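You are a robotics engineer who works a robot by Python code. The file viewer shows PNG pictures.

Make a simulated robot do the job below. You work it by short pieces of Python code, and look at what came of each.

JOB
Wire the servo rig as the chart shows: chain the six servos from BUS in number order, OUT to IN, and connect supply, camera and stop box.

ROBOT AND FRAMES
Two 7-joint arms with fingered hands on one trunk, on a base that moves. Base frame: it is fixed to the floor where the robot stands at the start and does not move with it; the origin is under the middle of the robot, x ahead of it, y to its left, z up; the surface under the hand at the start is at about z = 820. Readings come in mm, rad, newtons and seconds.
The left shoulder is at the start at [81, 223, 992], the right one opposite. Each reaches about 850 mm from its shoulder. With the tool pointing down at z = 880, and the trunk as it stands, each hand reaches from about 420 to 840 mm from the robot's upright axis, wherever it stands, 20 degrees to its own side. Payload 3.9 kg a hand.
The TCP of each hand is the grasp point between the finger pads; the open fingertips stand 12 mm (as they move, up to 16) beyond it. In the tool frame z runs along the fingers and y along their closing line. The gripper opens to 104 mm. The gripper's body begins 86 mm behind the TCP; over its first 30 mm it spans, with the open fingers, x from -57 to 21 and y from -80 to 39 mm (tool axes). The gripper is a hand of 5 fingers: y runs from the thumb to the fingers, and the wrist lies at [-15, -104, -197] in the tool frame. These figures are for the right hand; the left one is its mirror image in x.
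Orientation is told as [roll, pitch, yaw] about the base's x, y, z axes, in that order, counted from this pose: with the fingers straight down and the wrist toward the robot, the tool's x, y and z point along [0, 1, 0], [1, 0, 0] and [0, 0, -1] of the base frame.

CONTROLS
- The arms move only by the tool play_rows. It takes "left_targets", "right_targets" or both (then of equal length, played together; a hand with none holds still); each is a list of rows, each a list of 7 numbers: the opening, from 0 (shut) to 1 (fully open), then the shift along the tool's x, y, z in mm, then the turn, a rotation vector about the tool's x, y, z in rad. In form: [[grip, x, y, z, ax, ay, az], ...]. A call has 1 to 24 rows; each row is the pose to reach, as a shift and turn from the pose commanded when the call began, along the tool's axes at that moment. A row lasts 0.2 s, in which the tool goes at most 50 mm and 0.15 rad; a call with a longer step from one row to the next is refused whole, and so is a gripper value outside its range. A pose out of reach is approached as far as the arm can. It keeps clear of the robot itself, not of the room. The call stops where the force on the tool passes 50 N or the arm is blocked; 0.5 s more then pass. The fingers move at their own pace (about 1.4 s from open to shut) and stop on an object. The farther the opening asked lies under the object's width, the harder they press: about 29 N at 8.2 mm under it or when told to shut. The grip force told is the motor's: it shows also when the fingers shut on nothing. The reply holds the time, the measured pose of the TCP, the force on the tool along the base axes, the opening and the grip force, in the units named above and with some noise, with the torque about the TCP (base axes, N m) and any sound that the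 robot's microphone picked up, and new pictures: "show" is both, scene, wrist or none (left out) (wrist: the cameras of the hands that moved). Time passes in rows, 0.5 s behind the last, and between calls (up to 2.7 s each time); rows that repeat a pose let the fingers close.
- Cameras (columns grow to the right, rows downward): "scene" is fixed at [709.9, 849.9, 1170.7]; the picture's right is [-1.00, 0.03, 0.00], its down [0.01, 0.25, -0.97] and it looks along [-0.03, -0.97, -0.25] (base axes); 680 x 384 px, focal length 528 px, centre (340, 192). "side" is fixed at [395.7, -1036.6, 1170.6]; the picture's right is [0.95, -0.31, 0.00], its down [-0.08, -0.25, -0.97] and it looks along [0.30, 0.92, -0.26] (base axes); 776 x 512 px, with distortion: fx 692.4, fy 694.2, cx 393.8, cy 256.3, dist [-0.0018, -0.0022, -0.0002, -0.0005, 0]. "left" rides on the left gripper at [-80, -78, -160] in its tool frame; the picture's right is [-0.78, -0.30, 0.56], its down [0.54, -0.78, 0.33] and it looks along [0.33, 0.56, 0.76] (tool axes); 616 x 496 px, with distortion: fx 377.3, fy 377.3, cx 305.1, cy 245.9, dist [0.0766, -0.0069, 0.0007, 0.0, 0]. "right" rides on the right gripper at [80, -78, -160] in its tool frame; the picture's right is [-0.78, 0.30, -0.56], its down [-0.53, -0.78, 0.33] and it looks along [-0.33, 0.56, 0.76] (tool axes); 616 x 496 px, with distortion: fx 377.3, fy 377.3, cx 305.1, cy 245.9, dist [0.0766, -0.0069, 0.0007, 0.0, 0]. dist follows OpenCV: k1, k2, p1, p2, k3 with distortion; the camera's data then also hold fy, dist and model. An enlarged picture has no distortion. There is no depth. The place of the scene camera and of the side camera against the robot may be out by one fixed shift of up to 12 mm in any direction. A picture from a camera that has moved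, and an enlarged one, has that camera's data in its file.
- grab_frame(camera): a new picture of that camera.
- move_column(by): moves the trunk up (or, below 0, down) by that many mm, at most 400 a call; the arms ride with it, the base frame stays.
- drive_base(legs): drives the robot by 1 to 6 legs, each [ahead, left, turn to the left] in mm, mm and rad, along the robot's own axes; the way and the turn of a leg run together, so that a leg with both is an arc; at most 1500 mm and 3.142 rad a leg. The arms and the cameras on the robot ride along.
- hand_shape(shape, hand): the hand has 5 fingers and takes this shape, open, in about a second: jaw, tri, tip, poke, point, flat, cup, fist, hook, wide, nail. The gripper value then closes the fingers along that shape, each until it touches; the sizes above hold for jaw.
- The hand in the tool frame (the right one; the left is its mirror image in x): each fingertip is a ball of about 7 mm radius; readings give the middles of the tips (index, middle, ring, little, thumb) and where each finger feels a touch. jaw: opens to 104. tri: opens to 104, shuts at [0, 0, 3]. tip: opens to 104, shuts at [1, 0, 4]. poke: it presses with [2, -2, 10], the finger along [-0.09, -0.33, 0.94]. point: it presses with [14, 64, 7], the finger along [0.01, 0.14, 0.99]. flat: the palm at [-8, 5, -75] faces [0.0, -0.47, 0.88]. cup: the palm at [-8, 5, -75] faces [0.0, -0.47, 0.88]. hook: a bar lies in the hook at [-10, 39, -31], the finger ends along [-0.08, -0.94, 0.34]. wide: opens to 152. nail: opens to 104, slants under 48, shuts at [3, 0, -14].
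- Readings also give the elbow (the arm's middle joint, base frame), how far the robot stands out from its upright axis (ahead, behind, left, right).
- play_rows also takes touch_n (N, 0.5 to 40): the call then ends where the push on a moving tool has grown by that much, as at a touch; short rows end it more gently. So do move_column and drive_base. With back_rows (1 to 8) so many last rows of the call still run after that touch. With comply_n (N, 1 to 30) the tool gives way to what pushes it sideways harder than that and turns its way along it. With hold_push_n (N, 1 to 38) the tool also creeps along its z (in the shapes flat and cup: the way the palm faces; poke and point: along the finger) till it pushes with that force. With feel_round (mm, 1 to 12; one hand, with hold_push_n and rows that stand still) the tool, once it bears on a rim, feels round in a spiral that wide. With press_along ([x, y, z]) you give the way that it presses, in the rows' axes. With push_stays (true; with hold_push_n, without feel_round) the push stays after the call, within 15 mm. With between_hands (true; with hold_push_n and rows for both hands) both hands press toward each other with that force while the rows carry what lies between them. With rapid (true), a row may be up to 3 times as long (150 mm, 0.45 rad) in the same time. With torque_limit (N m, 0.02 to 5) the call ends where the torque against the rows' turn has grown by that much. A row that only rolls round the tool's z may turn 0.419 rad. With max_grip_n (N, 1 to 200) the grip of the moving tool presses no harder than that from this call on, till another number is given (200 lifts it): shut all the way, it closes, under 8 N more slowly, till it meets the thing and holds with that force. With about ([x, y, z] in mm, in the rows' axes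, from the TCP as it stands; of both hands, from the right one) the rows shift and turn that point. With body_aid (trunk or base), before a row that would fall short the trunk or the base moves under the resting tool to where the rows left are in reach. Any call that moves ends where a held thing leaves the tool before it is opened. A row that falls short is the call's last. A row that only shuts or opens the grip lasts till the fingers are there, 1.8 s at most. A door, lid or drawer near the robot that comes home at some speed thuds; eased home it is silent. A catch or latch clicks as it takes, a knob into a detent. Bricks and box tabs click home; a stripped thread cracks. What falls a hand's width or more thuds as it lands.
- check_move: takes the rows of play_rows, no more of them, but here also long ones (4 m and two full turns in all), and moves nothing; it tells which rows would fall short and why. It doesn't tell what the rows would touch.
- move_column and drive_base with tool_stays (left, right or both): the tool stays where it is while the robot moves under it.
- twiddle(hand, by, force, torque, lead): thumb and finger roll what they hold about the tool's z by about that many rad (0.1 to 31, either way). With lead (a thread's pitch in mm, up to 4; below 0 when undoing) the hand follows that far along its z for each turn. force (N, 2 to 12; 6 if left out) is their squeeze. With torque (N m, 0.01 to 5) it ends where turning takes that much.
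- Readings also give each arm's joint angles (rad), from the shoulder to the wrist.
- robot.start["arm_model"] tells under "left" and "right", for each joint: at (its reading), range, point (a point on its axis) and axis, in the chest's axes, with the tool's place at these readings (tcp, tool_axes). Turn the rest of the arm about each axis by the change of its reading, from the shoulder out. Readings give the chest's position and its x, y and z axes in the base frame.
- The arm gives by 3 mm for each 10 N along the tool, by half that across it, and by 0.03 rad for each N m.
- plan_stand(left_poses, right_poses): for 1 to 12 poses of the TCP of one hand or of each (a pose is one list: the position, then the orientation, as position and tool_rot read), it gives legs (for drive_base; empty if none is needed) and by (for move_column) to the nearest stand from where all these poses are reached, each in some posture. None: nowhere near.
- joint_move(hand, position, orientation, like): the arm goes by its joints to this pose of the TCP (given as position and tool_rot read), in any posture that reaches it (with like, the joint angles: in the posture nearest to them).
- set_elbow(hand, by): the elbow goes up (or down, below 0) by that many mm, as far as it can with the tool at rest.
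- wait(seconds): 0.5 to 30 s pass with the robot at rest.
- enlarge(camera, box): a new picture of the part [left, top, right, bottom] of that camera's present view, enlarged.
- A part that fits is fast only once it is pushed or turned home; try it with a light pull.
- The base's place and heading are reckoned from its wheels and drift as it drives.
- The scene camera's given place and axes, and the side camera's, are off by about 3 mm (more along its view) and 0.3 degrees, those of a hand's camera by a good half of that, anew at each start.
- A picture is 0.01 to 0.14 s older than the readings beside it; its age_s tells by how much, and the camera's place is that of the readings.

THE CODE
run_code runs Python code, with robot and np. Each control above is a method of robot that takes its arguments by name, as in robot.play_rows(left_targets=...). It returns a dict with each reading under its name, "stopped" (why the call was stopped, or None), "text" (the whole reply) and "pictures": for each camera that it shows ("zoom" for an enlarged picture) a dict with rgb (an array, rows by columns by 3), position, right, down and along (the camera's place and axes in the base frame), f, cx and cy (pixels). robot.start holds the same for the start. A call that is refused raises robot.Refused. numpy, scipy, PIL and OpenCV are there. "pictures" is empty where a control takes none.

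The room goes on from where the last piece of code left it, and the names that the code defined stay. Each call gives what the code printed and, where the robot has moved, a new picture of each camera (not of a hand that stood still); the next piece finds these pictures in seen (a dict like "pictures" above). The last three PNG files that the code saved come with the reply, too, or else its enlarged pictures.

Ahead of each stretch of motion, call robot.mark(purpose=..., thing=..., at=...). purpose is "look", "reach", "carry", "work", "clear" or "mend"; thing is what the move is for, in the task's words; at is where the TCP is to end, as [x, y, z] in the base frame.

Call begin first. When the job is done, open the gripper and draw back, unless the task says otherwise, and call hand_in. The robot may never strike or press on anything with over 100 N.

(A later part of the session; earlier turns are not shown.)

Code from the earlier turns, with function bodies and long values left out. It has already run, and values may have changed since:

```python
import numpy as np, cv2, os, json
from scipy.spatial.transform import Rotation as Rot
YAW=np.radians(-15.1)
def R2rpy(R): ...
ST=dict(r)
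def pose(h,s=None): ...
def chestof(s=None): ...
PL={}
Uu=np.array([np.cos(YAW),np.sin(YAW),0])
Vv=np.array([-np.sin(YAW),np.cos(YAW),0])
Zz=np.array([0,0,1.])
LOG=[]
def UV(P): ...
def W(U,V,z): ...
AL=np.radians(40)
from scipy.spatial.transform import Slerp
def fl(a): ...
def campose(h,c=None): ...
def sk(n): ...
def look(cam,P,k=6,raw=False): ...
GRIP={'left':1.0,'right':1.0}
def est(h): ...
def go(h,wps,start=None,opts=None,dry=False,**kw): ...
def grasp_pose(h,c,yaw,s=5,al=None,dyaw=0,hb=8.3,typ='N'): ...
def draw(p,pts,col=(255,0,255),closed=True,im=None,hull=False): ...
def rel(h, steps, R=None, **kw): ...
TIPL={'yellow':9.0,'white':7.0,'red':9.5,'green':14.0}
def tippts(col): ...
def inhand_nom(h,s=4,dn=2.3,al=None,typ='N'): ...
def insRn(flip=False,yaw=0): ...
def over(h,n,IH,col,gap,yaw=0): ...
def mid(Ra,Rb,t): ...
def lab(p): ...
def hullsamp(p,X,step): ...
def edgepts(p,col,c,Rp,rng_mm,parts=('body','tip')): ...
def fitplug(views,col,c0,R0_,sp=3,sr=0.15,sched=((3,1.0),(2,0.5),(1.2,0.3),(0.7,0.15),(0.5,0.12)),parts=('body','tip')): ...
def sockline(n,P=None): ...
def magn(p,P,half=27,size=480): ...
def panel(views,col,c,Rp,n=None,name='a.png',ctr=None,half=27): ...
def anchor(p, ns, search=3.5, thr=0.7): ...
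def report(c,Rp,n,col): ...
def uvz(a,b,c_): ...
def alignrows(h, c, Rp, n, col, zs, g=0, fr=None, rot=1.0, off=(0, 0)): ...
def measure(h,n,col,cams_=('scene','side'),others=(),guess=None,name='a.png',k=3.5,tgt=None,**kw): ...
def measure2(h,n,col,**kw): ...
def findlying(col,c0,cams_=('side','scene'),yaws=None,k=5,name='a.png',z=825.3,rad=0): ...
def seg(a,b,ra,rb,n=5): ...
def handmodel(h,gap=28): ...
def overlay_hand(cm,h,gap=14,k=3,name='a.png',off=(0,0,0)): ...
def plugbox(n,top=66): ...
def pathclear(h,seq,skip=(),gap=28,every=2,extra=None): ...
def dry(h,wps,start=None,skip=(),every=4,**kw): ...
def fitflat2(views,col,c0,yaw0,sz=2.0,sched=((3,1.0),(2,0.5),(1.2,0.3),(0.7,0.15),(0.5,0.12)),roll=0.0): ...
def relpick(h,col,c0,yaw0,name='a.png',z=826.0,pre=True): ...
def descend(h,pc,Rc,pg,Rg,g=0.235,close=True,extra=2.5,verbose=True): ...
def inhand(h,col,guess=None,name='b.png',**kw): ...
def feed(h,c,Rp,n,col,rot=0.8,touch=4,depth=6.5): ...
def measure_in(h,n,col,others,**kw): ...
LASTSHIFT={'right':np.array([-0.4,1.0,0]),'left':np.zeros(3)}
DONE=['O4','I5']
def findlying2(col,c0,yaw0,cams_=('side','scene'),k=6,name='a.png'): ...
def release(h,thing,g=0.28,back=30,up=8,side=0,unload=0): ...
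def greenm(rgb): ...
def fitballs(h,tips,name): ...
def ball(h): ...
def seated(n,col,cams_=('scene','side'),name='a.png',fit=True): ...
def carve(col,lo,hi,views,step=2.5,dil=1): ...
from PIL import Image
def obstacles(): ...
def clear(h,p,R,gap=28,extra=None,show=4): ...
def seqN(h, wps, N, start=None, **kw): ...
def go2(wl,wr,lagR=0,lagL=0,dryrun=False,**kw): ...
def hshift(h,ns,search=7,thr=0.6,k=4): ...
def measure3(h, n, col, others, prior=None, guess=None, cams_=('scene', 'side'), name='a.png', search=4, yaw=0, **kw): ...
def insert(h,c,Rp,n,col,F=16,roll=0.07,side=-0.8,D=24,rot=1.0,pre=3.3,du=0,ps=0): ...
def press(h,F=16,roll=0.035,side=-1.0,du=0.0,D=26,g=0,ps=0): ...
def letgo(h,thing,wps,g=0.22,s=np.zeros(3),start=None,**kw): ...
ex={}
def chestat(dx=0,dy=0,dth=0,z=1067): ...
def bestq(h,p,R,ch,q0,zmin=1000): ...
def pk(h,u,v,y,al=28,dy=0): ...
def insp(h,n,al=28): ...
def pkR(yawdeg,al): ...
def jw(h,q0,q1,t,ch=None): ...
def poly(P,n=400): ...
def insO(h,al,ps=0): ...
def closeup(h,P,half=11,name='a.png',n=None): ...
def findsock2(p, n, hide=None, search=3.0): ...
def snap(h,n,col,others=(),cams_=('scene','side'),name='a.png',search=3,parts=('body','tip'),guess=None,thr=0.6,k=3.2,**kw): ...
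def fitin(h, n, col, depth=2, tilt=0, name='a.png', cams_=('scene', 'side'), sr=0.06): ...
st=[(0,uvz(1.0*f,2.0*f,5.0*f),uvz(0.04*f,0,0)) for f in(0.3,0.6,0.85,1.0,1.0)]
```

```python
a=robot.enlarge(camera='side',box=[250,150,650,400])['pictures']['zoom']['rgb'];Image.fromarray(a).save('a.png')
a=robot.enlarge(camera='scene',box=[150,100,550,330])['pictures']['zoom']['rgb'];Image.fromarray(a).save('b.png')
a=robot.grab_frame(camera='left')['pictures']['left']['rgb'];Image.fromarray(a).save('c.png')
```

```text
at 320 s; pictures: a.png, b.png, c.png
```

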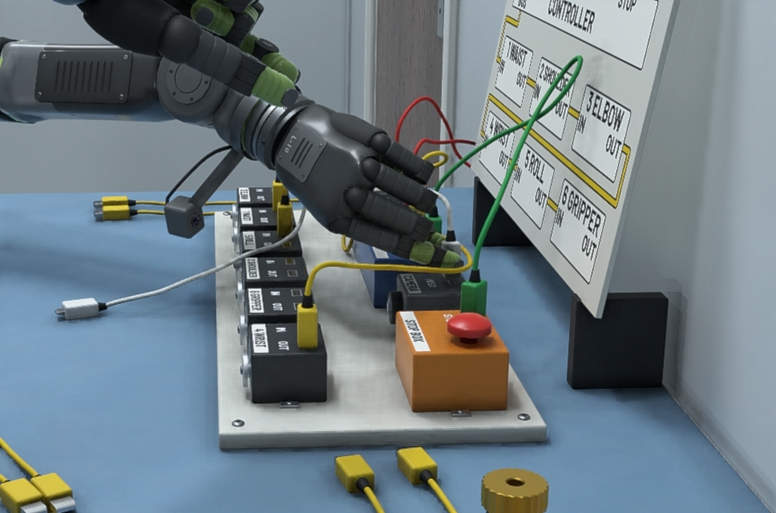

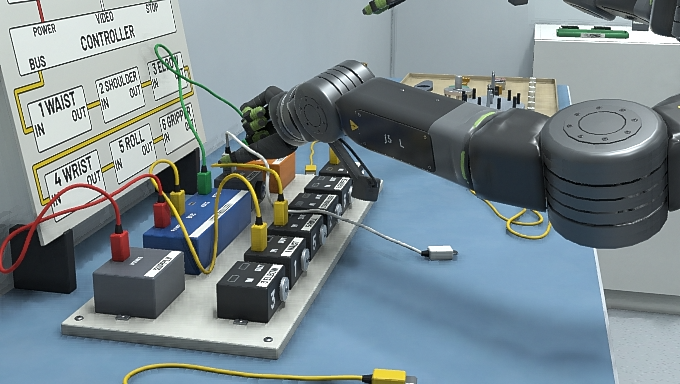

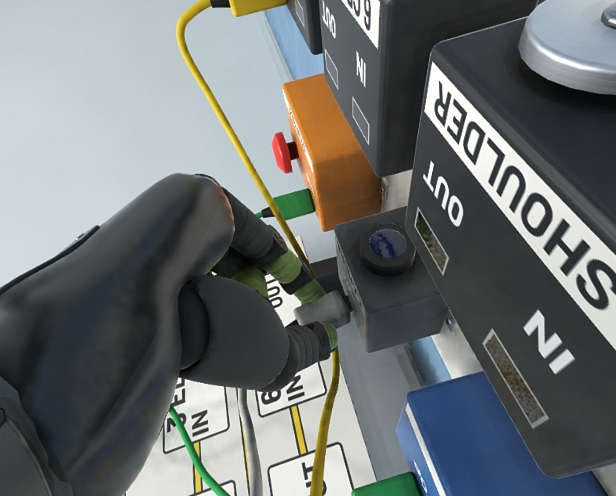

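```python
print(len(LOG))
for r in LOG[-32:]:
    if 'left_force' not in r: continue
    p,R=pose('left',r);F=np.array(r['left_force']);ft=np.array(r['left_fingertips'])
    snd=[l for l in r['text'].split('\n') if 'heard' in l]
    print(r['t'],'UVz',np.round([*UV(p)[:2],p[2]],1),'Fuvz',np.round([F@Uu,F@Vv,F[2]],1),'Ftool',np.round(R.T@F,1),'idx',ft[0],'th',ft[4],'gf',r['left_grip_force'],'w',r['left_gripper_width'],(r.get('stopped') or '')[:25],snd)
print(LOG[-1]['text'])
```

```text
92
196.5 UVz [711.9 237.9 906.2] Fuvz [-0.2  0.  -0.1] Ftool [-0.2 -0.  -0.1] idx [-1.2 12.7  2.5] th [ -1.2 -13.    2.6] gf 13.2 w 12.9  []
197.5 UVz [712.3 239.8 896.7] Fuvz [-1.  -0.4 -0.6] Ftool [-1.   0.4 -0.7] idx [-1.2 12.7  2.5] th [ -1.2 -13.    2.6] gf 13.0 w 12.9  []
201.0 UVz [711.  240.5 883.6] Fuvz [0.5 0.5 5.3] Ftool [ 5.  -0.3 -1.9] idx [-1.2 12.7  2.5] th [ -0.2 -11.9   2.4] gf 28.3 w 11.0 stopped in row 15 (left h ['heard: snap']
204.9 UVz [476.7 414.2 927.3] Fuvz [ 0.6 -0.   0.6] Ftool [ 0.9  0.1 -0.1] idx [ 0.8 21.1  4.3] th [  0.4 -22.2   3.2] gf 0.1 w 29.9  []
207.9 UVz [477.8 414.8 927.4] Fuvz [-0.4 -0.2  0.6] Ftool [ 0.1  0.2 -0.7] idx [ 0.8 21.1  4.3] th [  0.4 -22.2   3.2] gf 0.0 w 29.9  []
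212.3 UVz [477.9 414.8 927.5] Fuvz [-0.5 -0.4 -0.2] Ftool [-0.5  0.4 -0.1] idx [ 0.8 21.1  4.3] th [  0.4 -22.2   3.2] gf 0.1 w 29.9  []
217.6 UVz [477.7 414.8 927.7] Fuvz [ 0.1 -0.2  0.7] Ftool [ 0.6  0.2 -0.4] idx [ 0.8 21.1  4.3] th [  0.4 -22.2   3.2] gf 0.0 w 29.9  []
220.5 UVz [478.  414.9 927.4] Fuvz [ 0.2  0.4 -0.1] Ftool [ 0.1 -0.4  0.2] idx [ 0.8 21.1  4.3] th [  0.4 -22.2   3.2] gf 0.1 w 29.9  []
222.0 UVz [478.  414.9 927.4] Fuvz [ 1.1 -0.4  0. ] Ftool [0.9 0.4 0.7] idx [ 0.8 21.1  4.3] th [  0.4 -22.2   3.2] gf 0.2 w 29.9  []
225.3 UVz [477.5 413.8 928.2] Fuvz [ 0.5 -0.1  0.3] Ftool [0.6 0.1 0.1] idx [ 0.8 21.1  4.3] th [  0.4 -22.2   3.2] gf 0.0 w 29.9  []
226.1 UVz [477.  414.7 926.9] Fuvz [ 0.9 -0.3 -0.3] Ftool [0.5 0.3 0.8] idx [ 0.8 21.1  4.3] th [  0.4 -22.2   3.2] gf 0.1 w 29.9 stopped in row 1 (right h []
231.6 UVz [477.4 414.6 926.9] Fuvz [-0.1  0.1 -0.1] Ftool [-0.2 -0.1 -0. ] idx [ 0.8 21.1  4.3] th [  0.4 -22.2   3.2] gf 0.1 w 29.9  []
235.6 UVz [636.9 101.5 882.2] Fuvz [-0.3 -0.1  0.4] Ftool [ 0.   0.1 -0.5] idx [ 0.8 21.1  4.3] th [ -0.2 -21.3   2.5] gf 0.1 w 26.4  []
237.5 UVz [653.2 101.1 855.4] Fuvz [-0.   0.4  0.2] Ftool [ 0.1 -0.4 -0.2] idx [-1.2 20.3  4.4] th [ -0.2 -21.3   2.5] gf 0.1 w 25.3  []
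239.2 UVz [653.1 101.3 855.3] Fuvz [ 0.   0.2 -0.2] Ftool [-0.1 -0.2  0.2] idx [-1.9  1.4  3.4] th [ -0.4 -10.3   3.8] gf 8.3 w 0.0  []
243.6 UVz [ 559.8   92.7 1094.2] Fuvz [1.3 0.2 0.6] Ftool [ 1.  -0.8  0.5] idx [-6.6 -1.2  3. ] th [  0.8 -10.9   4.3] gf 8.1 w 0.0  []
249.1 UVz [627.3 305.8 835.7] Fuvz [-0.1  0.5  1.1] Ftool [ 0.5 -0.5 -1. ] idx [-6.6 -1.2  3. ] th [  0.4 -11.6   3.6] gf 7.8 w 0.0  []
251.3 UVz [612.9 293.8 886.4] Fuvz [-1.   0.2  0.1] Ftool [-0.8 -0.4 -0.5] idx [-0.3 21.3  3.8] th [  0.6 -21.1   2.7] gf 0.0 w 29.0  []
254.0 UVz [574.  127.9 859. ] Fuvz [0.  0.2 0. ] Ftool [ 0.1 -0.1 -0.1] idx [-0.3 21.3  3.8] th [  0.1 -21.6   3.8] gf 0.0 w 29.0  []
258.5 UVz [573.7 126.  832.7] Fuvz [ 0.5 -0.1 -0.2] Ftool [ 0.4  0.4 -0. ] idx [-1.5 12.6  3.5] th [  0.3 -12.    2.4] gf 12.9 w 11.6  []
262.6 UVz [800.6  15.3 918.5] Fuvz [-0.5  0.7  0.6] Ftool [ 0.2 -0.7 -0.7] idx [-1.  11.7  4.4] th [-1.  -9.6  2.1] gf 13.4 w 12.1  []
298.6 UVz [824.1  10.9 903. ] Fuvz [-0.3 -0.3 -0.3] Ftool [-0.4  0.3 -0.1] idx [-1.4 11.2  2.7] th [ -1.4 -11.3   2.2] gf 13.3 w 12.7  []
304.7 UVz [825.3  12.  900.7] Fuvz [-0.8 -1.   1.4] Ftool [ 0.8  1.2 -1.3] idx [-3.8 12.3  4.4] th [ 1.8 -9.3  2.2] gf 18.8 w 11.6 stopped in row 7 (left ha []
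305.9 UVz [824.7  12.4 902.1] Fuvz [-0.5 -0.2  0.6] Ftool [ 0.3  0.3 -0.7] idx [-0.9 12.   4.2] th [  1.3 -10.1   2.4] gf 13.1 w 8.8  []
306.7 UVz [824.1   8.6 902.2] Fuvz [ 0.1  1.3 -0.5] Ftool [-0.4 -1.3  0.2] idx [-0.9 12.   4.2] th [  1.3 -10.1   2.4] gf 12.8 w 8.8  []
309.0 UVz [822.7   8.8 898.8] Fuvz [-0.1 -0.1  1.7] Ftool [ 1.4  0.2 -0.9] idx [-0.9 12.   4.2] th [ 1.9 -8.8  1.5] gf 19.2 w 8.4 stopped in row 9 (left ha []
310.7 UVz [824.6  10.7 898.1] Fuvz [-0.7 -2.1  0.8] Ftool [ 0.2  2.2 -0.8] idx [-0.9 12.   4.2] th [ 2.2 -7.8  2.1] gf 28.9 w 7.0 stopped in row 6 (left ha []
313.1 UVz [822.6   9.3 896.9] Fuvz [-0.4 -2.7  2. ] Ftool [ 1.2  3.  -1. ] idx [-1.  13.   4.2] th [ 3.3 -6.9  2.2] gf 28.7 w 5.9 stopped in row 9 (left ha []
314.4 UVz [821.8  13.  896.7] Fuvz [-1.1 -3.9  5.7] Ftool [ 4.   4.8 -3.2] idx [-0.8 13.9  4. ] th [ 4.5 -5.7  1. ] gf 28.8 w 6.5  []
315.7 UVz [823.1  13.6 893.9] Fuvz [-0.4 -0.3  3.3] Ftool [ 2.7  0.6 -1.9] idx [ 0.  12.6  4.8] th [ 1.3 -8.8  2.8] gf 3.4 w 3.2  []
318.3 UVz [821.5  10.6 887.9] Fuvz [ 0.5 -3.4  3.4] Ftool [ 3.   3.7 -0.9] idx [-0.5 13.9  5.3] th [ 8.1 -4.7  0.9] gf 19.9 w 1.9 stopped in row 11 (left h []
319.8 UVz [823.   15.4 892.9] Fuvz [-0.7 -0.5  1.5] Ftool [ 1.   0.6 -1.3] idx [-1.  13.8  4.4] th [  0.6 -10.6   2.8] gf 3.4 w 2.0  []
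t: 319.8
left_position: [798.6, -199.5, 892.9]
left_tool_rot: [1.066, -0.05, -1.882]
left_force: [-0.8, -0.3, 1.5]
left_ft_torque: [-0.02, -0.01, -0.04]
left_gripper_width: 2.0
left_grip_force: 3.4
left_shape: tip
left_fingertips: [[-1.0, 13.8, 4.4], [7.9, -2.9, -55.2], [25.1, -6.1, -62.7], [37.6, -7.6, -68.0], [0.6, -10.6, 2.8]]
left_touch: [[-1.5, 9.5, 4.6], -, -, -, [2.0, -7.0, 2.8]]
left_joint angles: [1.435, 0.218, -1.297, 1.159, 1.543, -0.459, -1.541]
left_elbow: [470.4, 180.5, 981.9]
right_position: [607.3, -401.1, 1058.7]
right_tool_rot: [-0.983, -0.069, 1.212]
right_force: [-0.6, -0.1, 0.8]
right_ft_torque: [0.01, 0.04, 0.0]
right_gripper_width: 30.0
right_grip_force: 0.1
right_shape: tip
right_fingertips: [[0.5, 21.3, 4.0], [-9.0, -4.2, -46.2], [-25.2, -6.4, -54.8], [-37.2, -7.8, -62.1], [0.0, -20.6, 1.4]]
right_joint angles: [1.799, 1.47, -1.244, 2.222, 1.332, -0.824, -0.613]
right_elbow: [208.2, -639.9, 1079.3]
left joints allow a turn about the tool's z of: [3.142, -1.222]
trunk travel left (down, up): [-189.0, 203.0]
robot x, y, heading: [101.8, -93.8, -0.003]
stands out: [715.0, 419.0, 349.0, 618.0]
chest position: [117.9, -94.9, 1072.0]
chest axes: [[0.989, -0.0013, -0.1482], [0.0015, 1.0, 0.0018], [0.1482, -0.0021, 0.989]]
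stops so far: 1
at 320 s; pictures: none, as the robot has not moved
```

```python
p,R=campose('left')
robot.mark(purpose='work',thing='push the white plug into the camera',at=fl(p+uvz(0,-4,-3)))
st=[(0,uvz(0,0,0))]*2+[(0,uvz(0,-0.45*i,0)) for i in range(1,11)]+[(0,uvz(0,-4.5,0))]*2
r=rel('left',st,R=R,max_grip_n=10,hold_push_n=10,press_along=fl(R.T@-Zz))
p2,_=pose('left');print(UV(p2),p2[2])
closeup('left',sk('CAM')+Zz*10,22,'a.png','CAM')
```

```text
t 322.8 pos [796.5, -203.5, 887.5] rot [1.074, -0.052, -1.883] F [-0.9, -0.5, 8.4] T [-0.04, -0.03, -0.03] w 0.8 gf 10.5
  q [1.422, 0.206, -1.297, 1.152, 1.532, -0.447, -1.545] elbow [469.7, 177.8, 981.0] tips [-1.3, 12.5, 5.5] [5.5, -8.1, 2.7]
  > left_mean force: [-1.66, -0.8, 8.27]
  > left_touch: [[-0.6, 9.6, 5.0], -, -, -, [4.6, -6.6, 3.3]]
  > left joints allow a turn about the tool's z of: [3.142, -1.222]
[822.   11.  887.5] 887.5
at 323 s; pictures: scene, left, side, a.png
```

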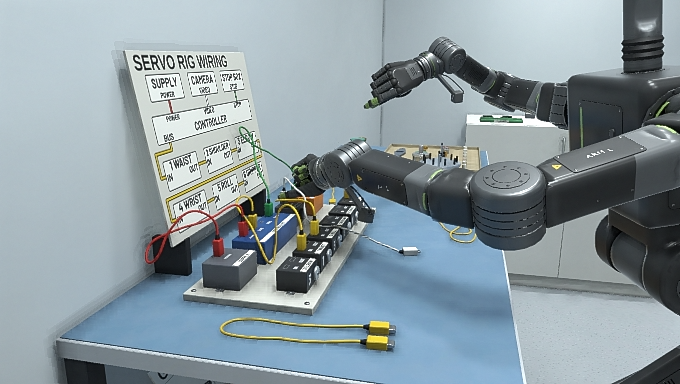

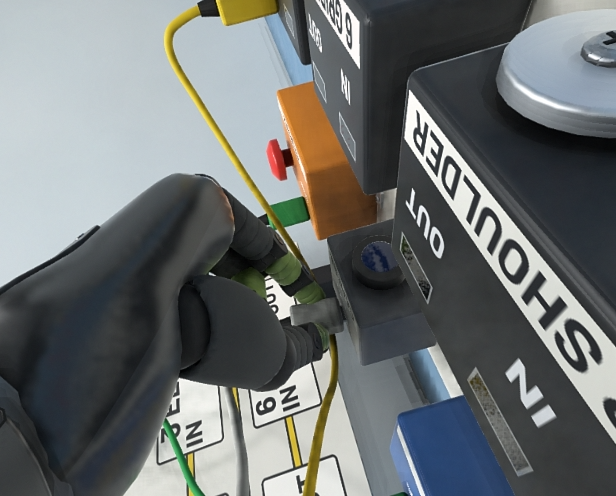

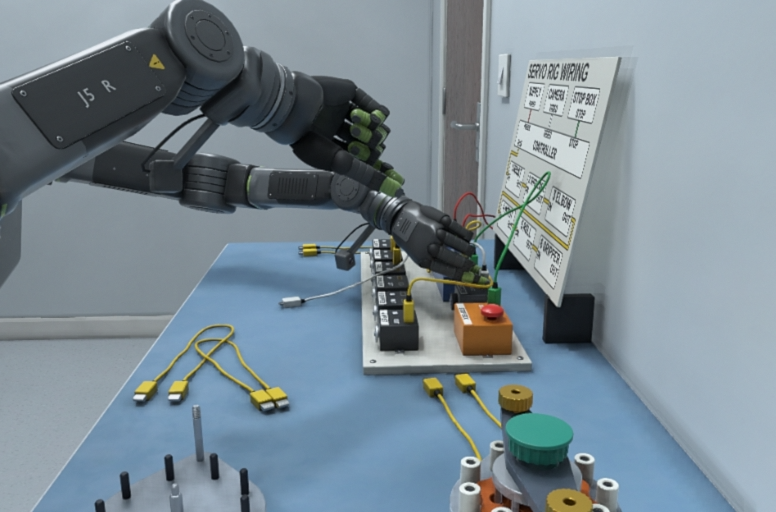

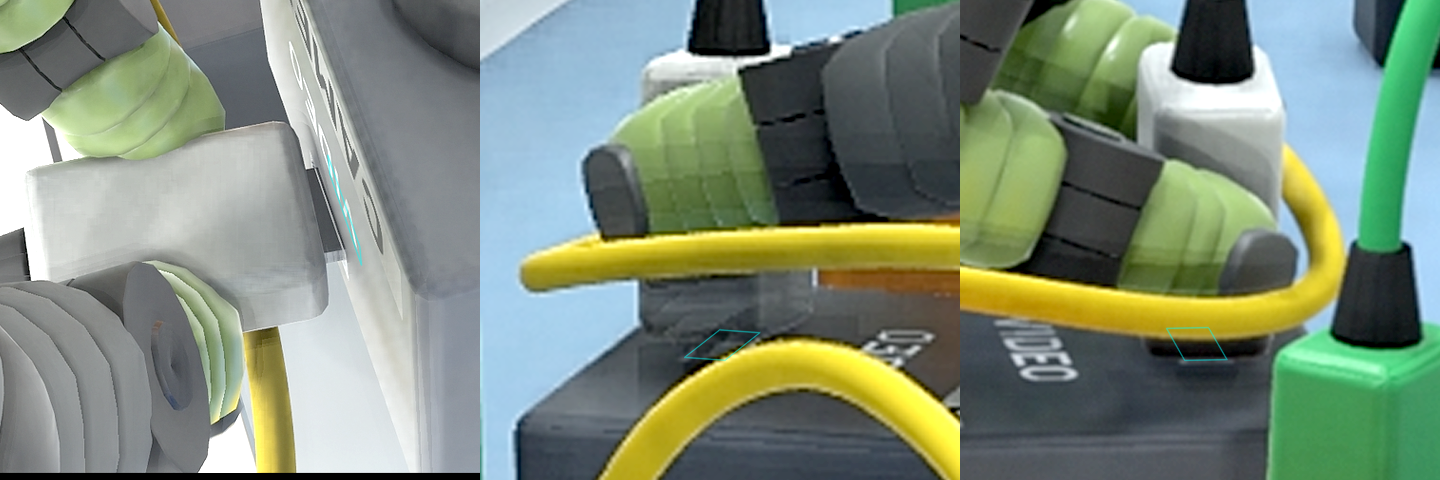

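```python
p,R=campose('left')
st=[(0,uvz(0.1*i,0.5*i,0)) for i in range(1,9)]+[(0,uvz(0.8,4,0))]*1
r=rel('left',st,R=R,max_grip_n=12,hold_push_n=14,press_along=fl(R.T@-Zz))
p2,_=pose('left');print(UV(p2),p2[2])
closeup('left',sk('CAM')+Zz*10,22,'a.png','CAM')
```

```text
t 324.9 pos [796.6, -202.6, 884.3] rot [1.076, -0.056, -1.885] F [-2.2, -3.5, 11.9] T [-0.13, 0.06, -0.01] w 1.6 gf 11.7
  q [1.407, 0.208, -1.283, 1.145, 1.553, -0.443, -1.583] elbow [466.3, 178.6, 973.3] tips [-3.2, 12.7, 4.8] [7.3, -6.2, 1.5]
  > left_touch: [[-2.6, 10.0, 5.3], -, -, -, [7.2, -3.8, 1.9]]
  > left joints allow a turn about the tool's z of: [3.142, -1.222]
  > heard: snap
[821.9  11.9 884.3] 884.3
at 325 s; pictures: scene, left, side, a.png
```

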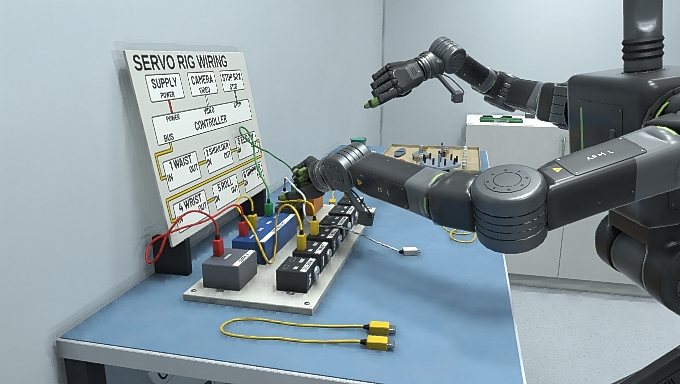

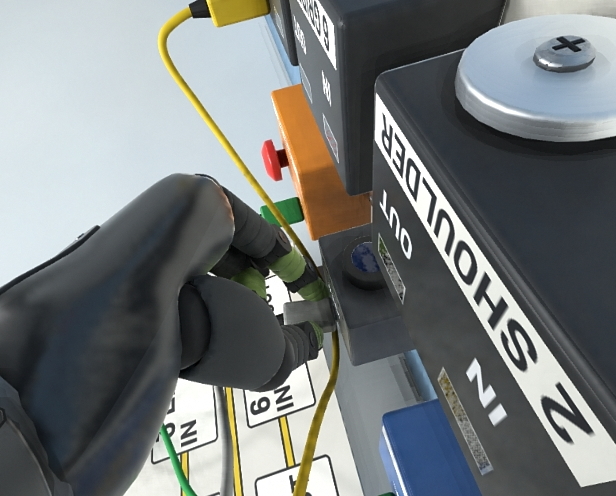

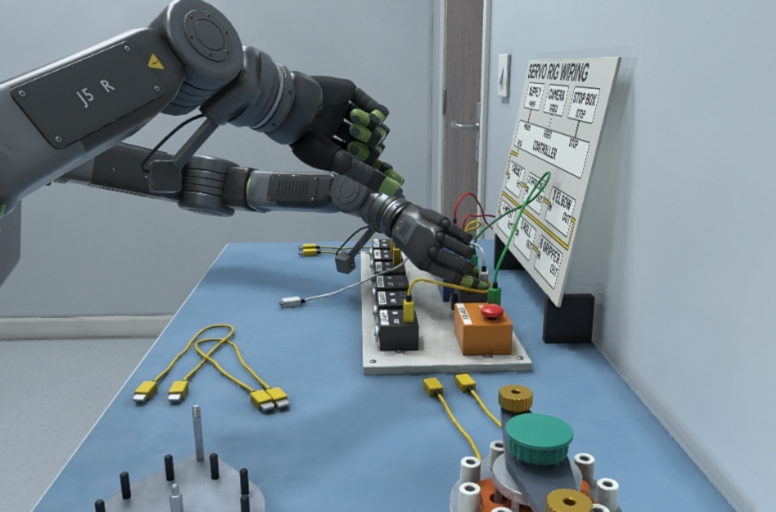

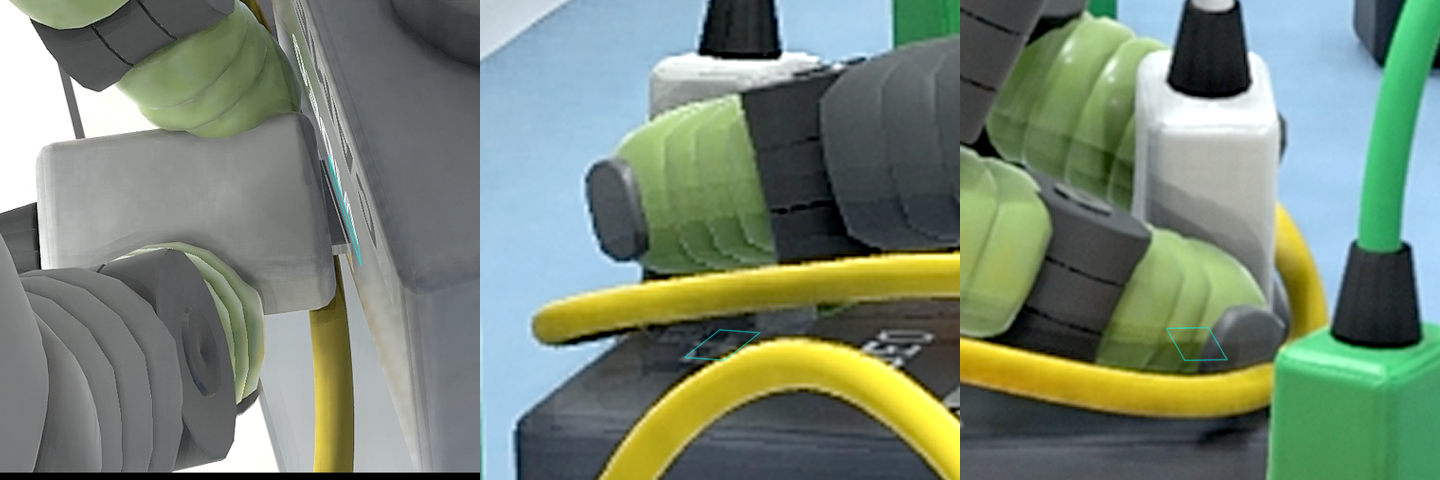

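```python
a=look('scene',W(790,40,900),5);Image.fromarray(a['rgb']).save('b.png')
a=look('side',W(760,40,900),4);Image.fromarray(a['rgb']).save('c.png')
PL['Wa']=findlying2('white',W(552,100,823.8),YAW+np.radians(-160))
```

```text
plug [564.23 -44.38 824.32] UV [556.3 104.1 824.3] yaw -170.7 rel rig -155.6 (0.25, [153, 126])
at 325 s; pictures: b.png, c.png, a.png
```

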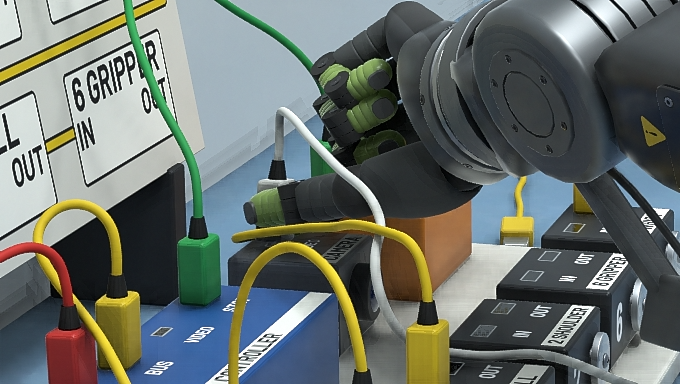

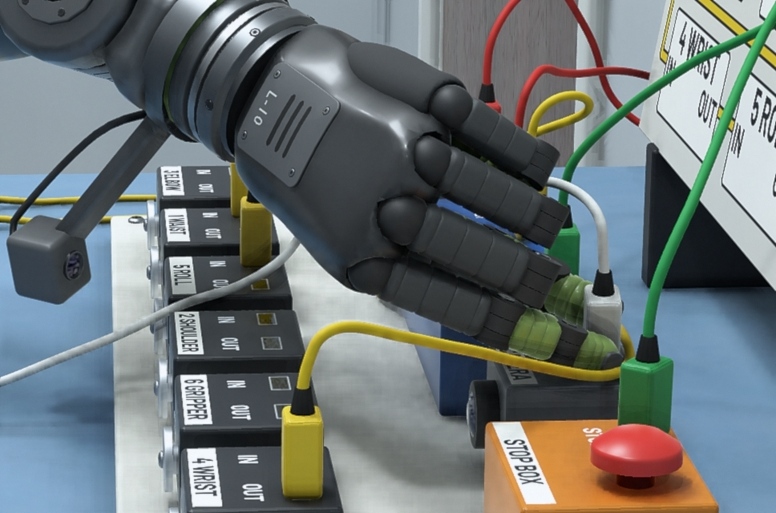

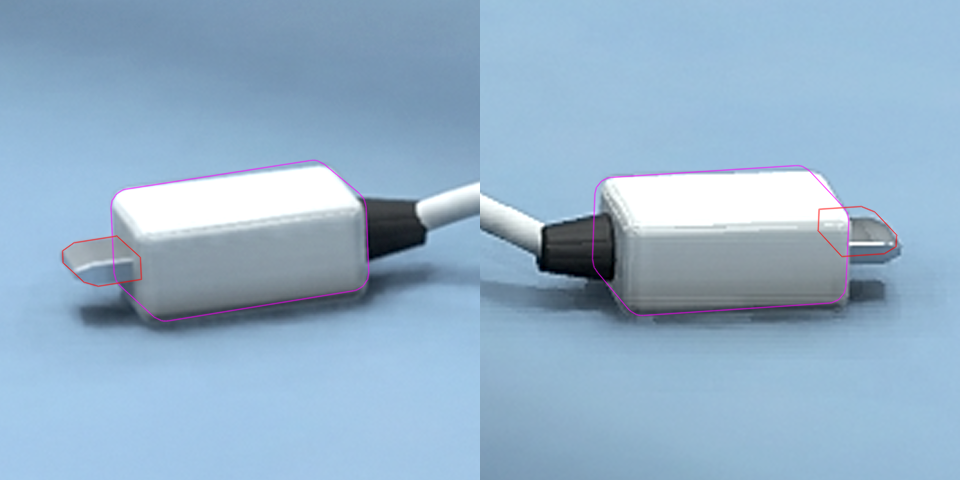

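```python
p0,R0_=est('left');s=uvz(0,-1,6)
wps=[(p0+s+uvz(-16,0,6),R0_,0.25),(p0+s+uvz(-60,12,24),R0_,0.25),(p0+s+uvz(-115,35,52),R0_,0.25)]
GRIP['left']=0.25
seq=dry('left',wps,start=(p0+s,R0_),v=24,w=0.13)
```

```text
8 rows; every row is in reach
0 [ 790. -202.  893.] [ 1.42  0.22 -1.3   1.17  1.52 -0.45 -1.53] m 0.62 el [464. 181. 977.] err 0.0 0.0
4 [ 725. -164.  924.] [ 1.46  0.44 -1.33  1.59  1.21 -0.48 -1.08] m 0.85 el [448. 252. 992.] err 0.0 0.0
7 [ 694. -140.  942.] [ 1.46  0.55 -1.3   1.76  1.14 -0.53 -0.97] m 0.75 el [433. 284. 997.] err 0.0 0.0
clear [('camera', 9.7, 0, [-1, -20, 5]), ('ctrl', 31.4, 0, [0, -38, -32]), ('stopbox', 31.4, 0, [-2, 27, -9]), ('servo2', 32.9, 0, [-85, -86, -171]), ('servo5', 35.3, 0, [-85, -86, -171]), ('plugSBX', 36.5, 0, [-2, 27, -9])]
at 325 s; pictures: scene, side
```

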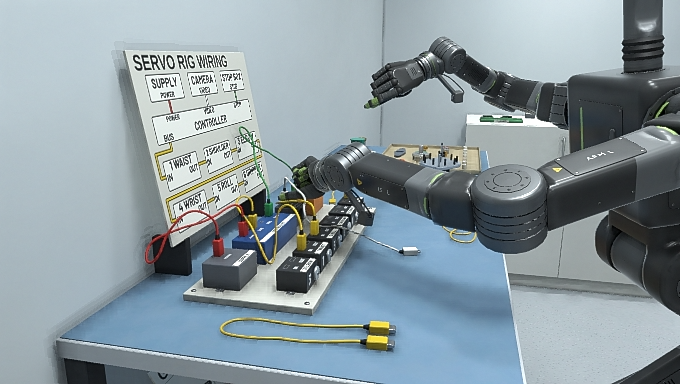

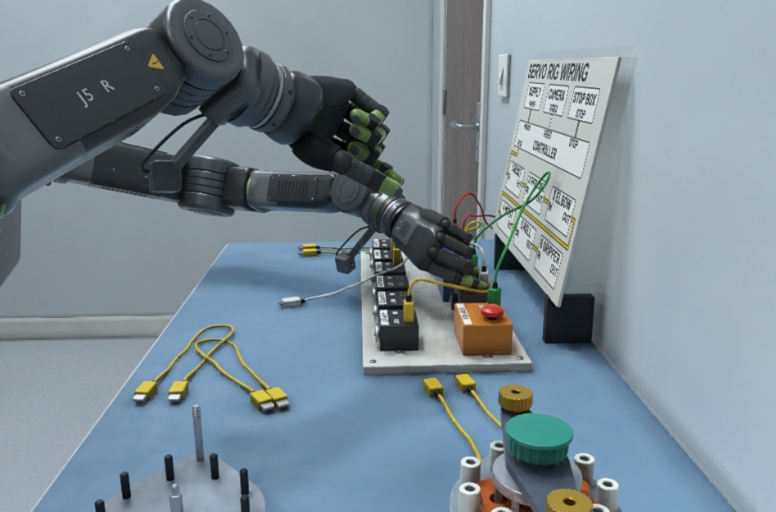

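```python
r=letgo('left','white plug in the camera',wps,g=0.25,s=s,start=(p0,R0_),v=24,w=0.13)
seated('CAM','white')
closeup('left',sk('CAM')+Zz*10,22,'b.png','CAM')
```

```text
t 327.3 pos [695.6, -137.5, 935.1] rot [1.066, -0.051, -1.88] F [0.3, 1.3, -0.8] T [0.03, 0.0, 0.03] w 25.5 gf 0.0
  q [1.435, 0.555, -1.29, 1.77, 1.129, -0.546, -0.967] elbow [435.7, 283.7, 992.2] tips [-1.0, 20.0, 4.2] [0.4, -20.7, 3.0]
  > left joints allow a turn about the tool's z of: [4.014, -1.396]
CAM gap under body 1.07 offset [-0.73 -0.12] (0.07, [86, 126])
at 327 s; pictures: scene, left, side, a.png, b.png
```

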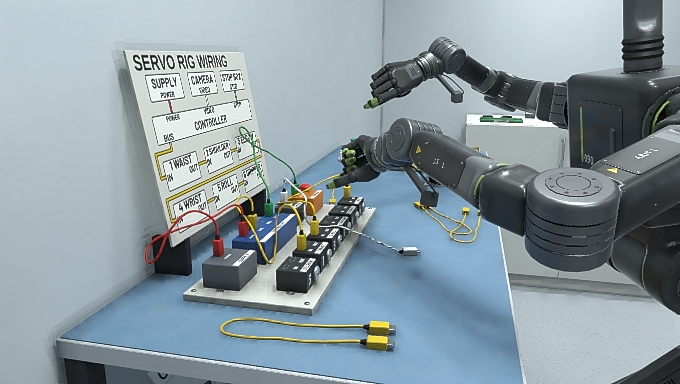

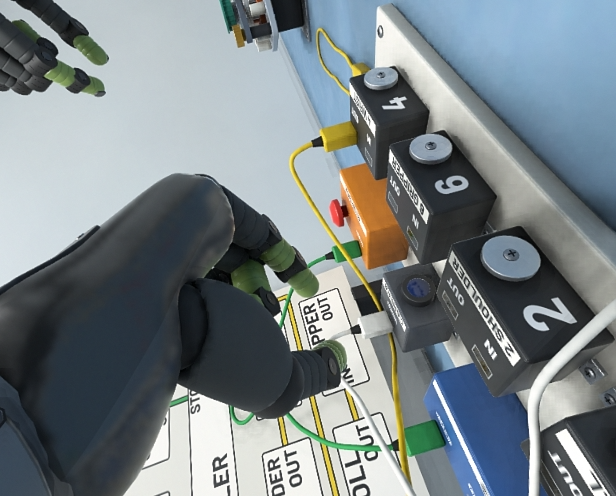

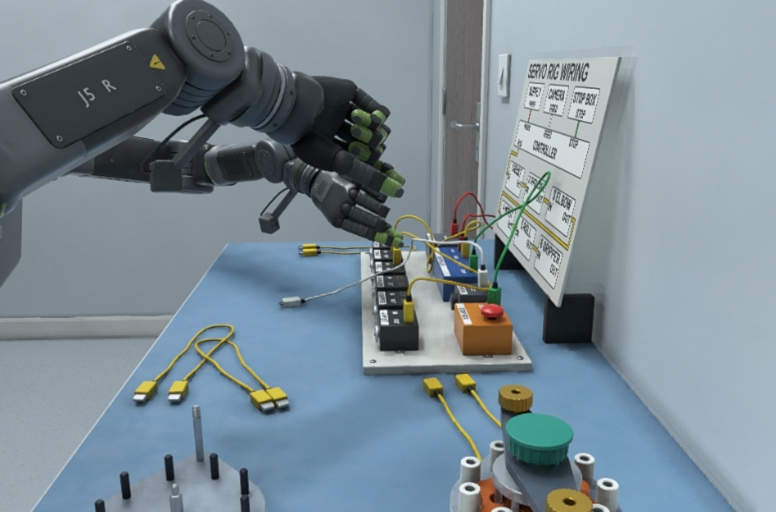

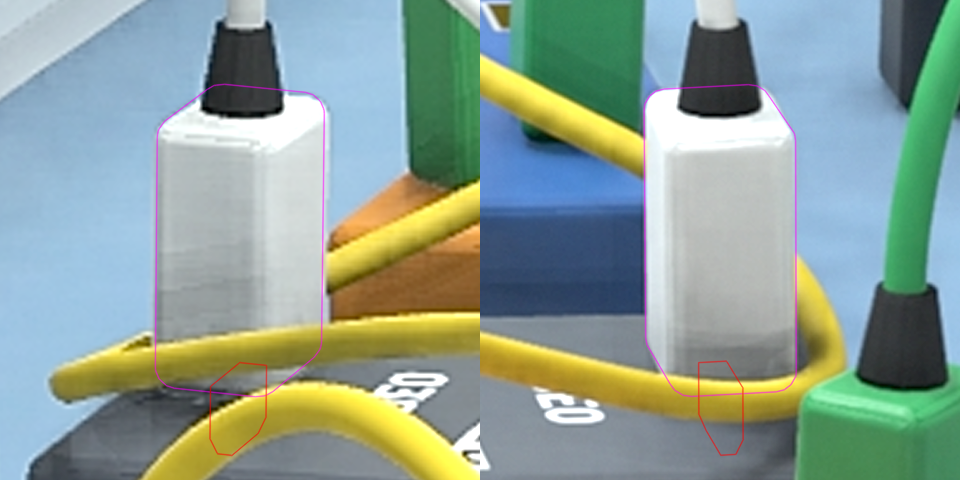

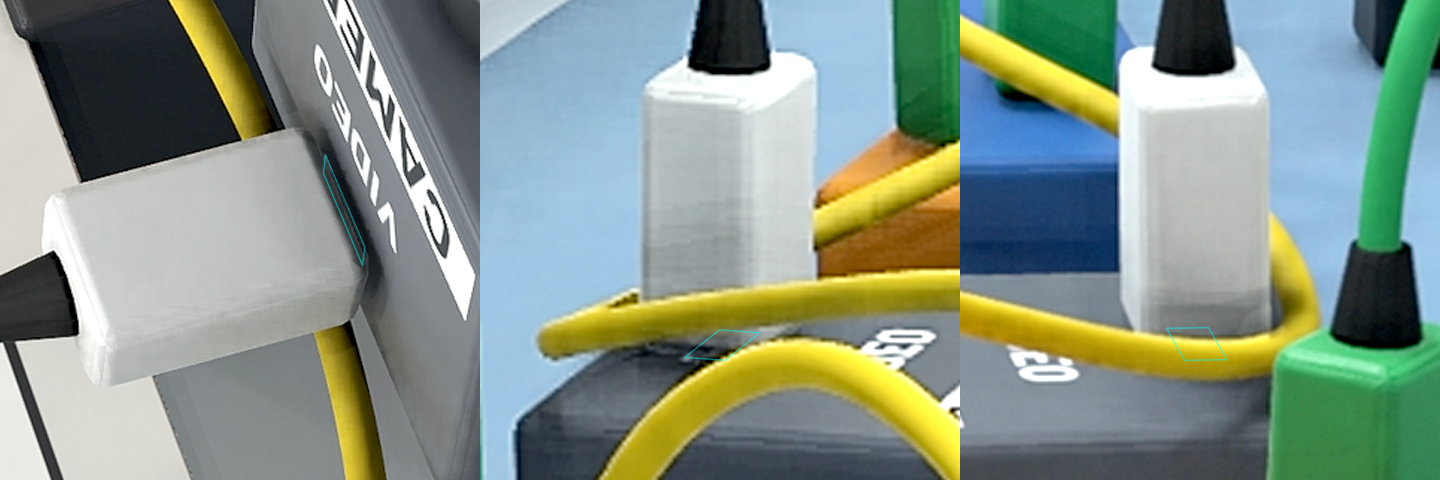

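```python
DONE.append('CAM');ex.update(plugbox('CAM'))
a=look('scene',W(750,60,910),5);Image.fromarray(a['rgb']).save('b.png')
a=look('side',W(750,60,910),5);Image.fromarray(a['rgb']).save('c.png')
PL['Wa']=findlying2('white',PL['Wa'][:3],PL['Wa'][3])
```

```text
plug [564.1  -44.41 824.  ] UV [556.2 104.1 824. ] yaw -176.1 rel rig -161.0 (0.18, [153, 128])
at 327 s; pictures: b.png, c.png, a.png
```

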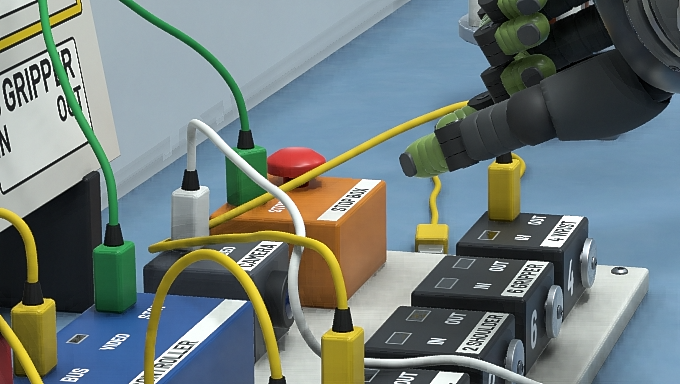

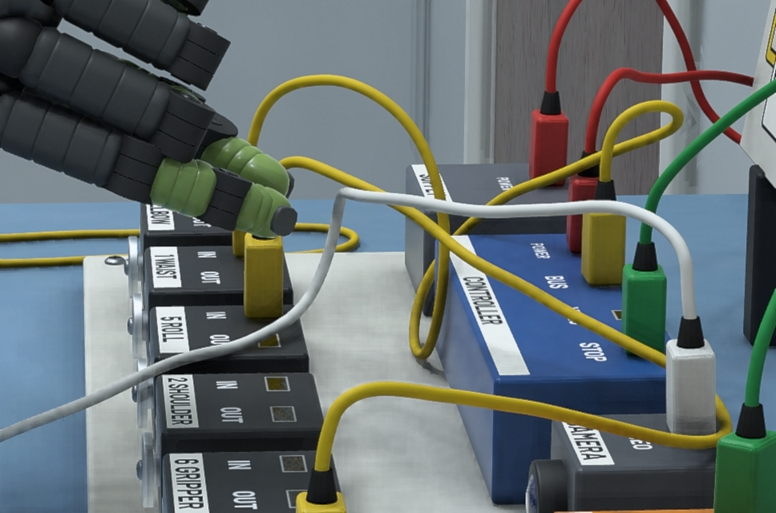

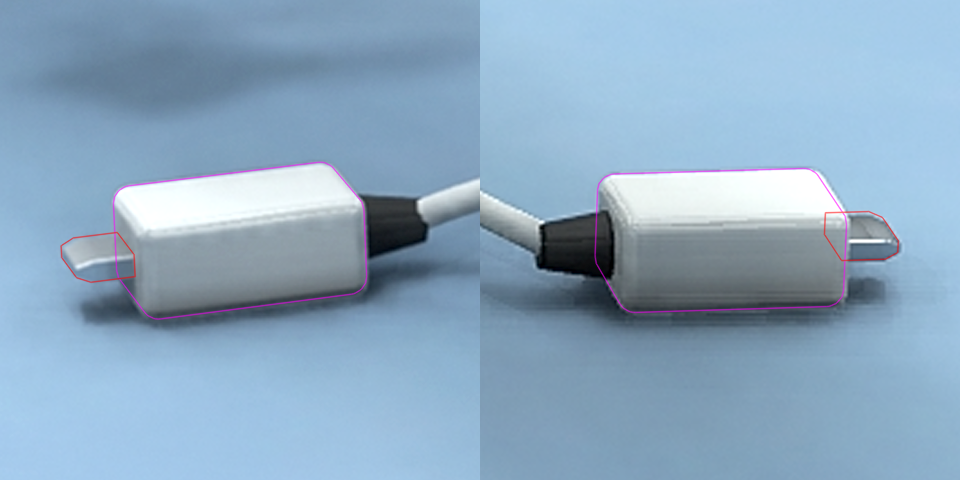

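```python
ch=chestof()
c=PL['Wa'][:3];yw=PL['Wa'][3]
for al in (26,29,32):
    pg,Rg=grasp_pose('right',c+[0,0,3],yw,s=4,al=np.radians(al))
    q0=np.array(ST['right_joint angles'])
    b=bestq('right',pg,Rg,ch,q0,zmin=950)
    print(al,pg,R2rpy(Rg),b and (round(b[0],2),b[1].round(2),b[2].round()),clear('right',pg,Rg,26,ex))
    pi_,Ri=over('right','VID',inhand_nom('right',al=np.radians(al)),'white',-6.5)
    b=bestq('right',pi_,Ri,ch,[1.68,0.27,-1.65,1.28,0.63,-0.63,-0.12],zmin=950)
    print('   ins',pi_,b and (round(b[0],2),b[1].round(2),b[2].round()),clear('right',pi_,Ri,16,ex,show=6))
```

```text
26 [571.35 -43.91 833.94] [0.45 0.   1.64] (np.float64(0.61), array([ 1.6 ,  0.21, -1.58,  1.11,  2.25, -1.3 , -0.72]), array([ 476., -366., 1030.])) [('table', 23.7, [-28, 24, -32]), ('plate', 35.2, [-42, -10, -41]), ('servo5', 39.1, [-36, -15, -100]), ('servo2', 40.1, [-32, -34, -108])]
   ins [831.12 -80.84 889.54] (np.float64(0.68), array([ 1.6 ,  0.28, -1.63,  1.32,  0.36, -0.64, -0.01]), array([ 472., -387., 1028.])) [('plugSTP', 3.2, [0, -20, -6]), ('plugBUS', 5.4, [2, 20, -5]), ('ctrl', 7.9, [1, -15, 5]), ('plugI5', 14.3, [8, 22, -85]), ('servo2', 26.6, [85, -86, -171]), ('servo6', 32.4, [85, -86, -171])]
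29 [571.59 -43.89 833.76] [0.51 0.   1.64] (np.float64(0.58), array([ 1.5 ,  0.18, -1.4 ,  1.05,  2.11, -1.43, -0.67]), array([ 473., -355., 1002.])) [('table', 21.5, [-28, 24, -32]), ('plate', 32.7, [-42, -10, -41]), ('servo5', 33.3, [-36, -15, -100]), ('servo2', 34.4, [-32, -34, -108])]
   ins [831.27 -80.88 889.75] (np.float64(0.67), array([ 1.62,  0.27, -1.64,  1.3 ,  0.46, -0.63, -0.05]), array([ 473., -386., 1035.])) [('plugSTP', 3.1, [0, -20, -6]), ('plugBUS', 5.2, [2, 22, -9]), ('ctrl', 8.0, [1, -15, 5]), ('plugI5', 18.8, [8, 22, -85]), ('servo2', 32.0, [85, -86, -171]), ('plugPOW', 36.6, [-11, 32, -28])]
32 [571.82 -43.88 833.57] [0.56 0.   1.64] (np.float64(0.54), array([ 1.59,  0.16, -1.59,  0.98,  2.32, -1.39, -0.74]), array([ 478., -348., 1025.])) [('table', 19.2, [-28, 24, -32]), ('servo5', 27.5, [-36, -15, -100]), ('servo2', 28.5, [-32, -34, -108]), ('plate', 30.5, [-42, -10, -41])]
   ins [831.43 -80.92 889.96] (np.float64(0.67), array([ 1.65,  0.27, -1.65,  1.28,  0.58, -0.61, -0.1 ]), array([ 474., -384., 1043.])) [('plugSTP', 2.9, [0, -23, -11]), ('plugBUS', 5.0, [2, 22, -9]), ('ctrl', 8.0, [1, -15, 5]), ('plugI5', 23.4, [8, 22, -85]), ('plugPOW', 36.3, [-11, 32, -28]), ('servo2', 38.2, [85, -86, -171])]
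at 327 s; pictures: none, as the robot has not moved
```

```python
ALW=np.radians(29)
pg,Rg=grasp_pose('right',c+[0,0,3],yw,s=4,al=ALW)
pL,RL=est('left');pR,RR=est('right')
wl=[(W(610,150,950),RL,0.25),(W(475,415,935),RL,0.27)]
Rm=Slerp([0,1],Rot.from_matrix([RR,Rg]))(0.8).as_matrix()
wr=[(pg+uvz(0,-50,105),Rm,0.27),(pg+uvz(0,0,45),Rg,0.27),(pg+uvz(0,0,26),Rg,0.27)]
s1=dry('left',wl,v=38,w=0.13)
s2=dry('right',wr,v=38,w=0.13,every=2)
go2(wl,wr,lagR=2,dryrun=True,v=38,w=0.13)
```

```text
14 rows; every row is in reach
0 [ 689. -127.  936.] [ 1.43  0.58 -1.29  1.8   1.13 -0.55 -0.97] m 0.72 el [429. 294. 992.] err 0.0 0.0
4 [630.  -7. 948.] [ 1.41  1.01 -1.26  2.09  1.44 -0.48 -1.19] m 0.43 el [ 338.  398. 1017.] err 0.0 0.0
8 [597. 134. 942.] [ 1.2   1.43 -1.08  2.07  2.29 -0.55 -2.07] m 0.44 el [ 216.  451. 1043.] err 0.0 0.0
12 [569. 266. 936.] [ 1.08  1.68 -1.08  1.85  2.81 -0.84 -2.66] m 0.05 el [ 148.  457. 1085.] err 0.0 0.0
13 [567. 277. 935.] [ 1.08  1.69 -1.09  1.82  2.83 -0.87 -2.69] m 0.03 el [ 145.  457. 1087.] err 0.0 0.0
clear [('servo2', 59.2, 0, [-1, -20, 5]), ('servo6', 62.3, 0, [-1, 20, 6]), ('plugI5', 66.6, 2, [-1, -20, 5]), ('servo5', 67.4, 2, [-1, -20, 5]), ('ctrl', 91.3, 0, [-1, -20, 5]), ('servo1', 92.6, 3, [-1, -20, 5])]
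15 rows; right hand would fall short: row 13, 14, 15 (row 13: the arm would meet the other arm; short by 22.0 mm and 0.087 rad; the last pose is in reach with the trunk moved by -150.0 mm; with body_aid the robot looks for a place from which the rows are in reach)
0 [ 606. -393. 1056.] [ 1.8   1.44 -1.25  2.21  1.36 -0.85 -0.61] m 0.31 el [ 213. -639. 1078.] err 0.0 0.0
2 [ 598. -341. 1036.] [ 1.83  1.28 -1.25  2.17  1.46 -1.02 -0.53] m 0.34 el [ 266. -624. 1086.] err 0.0 0.0
4 [ 588. -279. 1012.] [ 1.84  1.07 -1.28  2.08  1.58 -1.14 -0.44] m 0.44 el [ 325. -595. 1094.] err 0.0 0.0
6 [ 578. -217.  987.] [ 1.82  0.87 -1.31  1.94  1.72 -1.21 -0.39] m 0.57 el [ 378. -554. 1096.] err 0.0 0.0
8 [ 568. -155.  963.] [ 1.78  0.66 -1.34  1.77  1.85 -1.26 -0.38] m 0.75 el [ 423. -503. 1089.] err 0.0 0.0
10 [561. -96. 936.] [ 1.71  0.46 -1.36  1.54  1.99 -1.31 -0.42] m 0.7 el [ 456. -444. 1069.] err 0.0 0.0
12 [569. -54. 891.] [ 1.6   0.25 -1.38  1.19  2.12 -1.42 -0.57] m 0.59 el [ 474. -379. 1034.] err 0.0 0.0
14 [572. -44. 860.] [ 1.55  0.18 -1.39  1.07  2.14 -1.45 -0.64] m 0.56 el [ 476. -357. 1016.] err 0.0 0.0
clear [('table', 47.5, 14, [-28, 24, -32]), ('servo5', 49.0, 14, [-41, -9, -52]), ('plate', 49.7, 14, [-42, -10, -41]), ('servo2', 50.2, 14, [-42, -10, -41]), ('plugI5', 65.5, 14, [-39, 4, -92]), ('servo1', 67.4, 14, [-42, 22, -85])]
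17 rows; hands apart 211.0
at 327 s; pictures: scene, side
```

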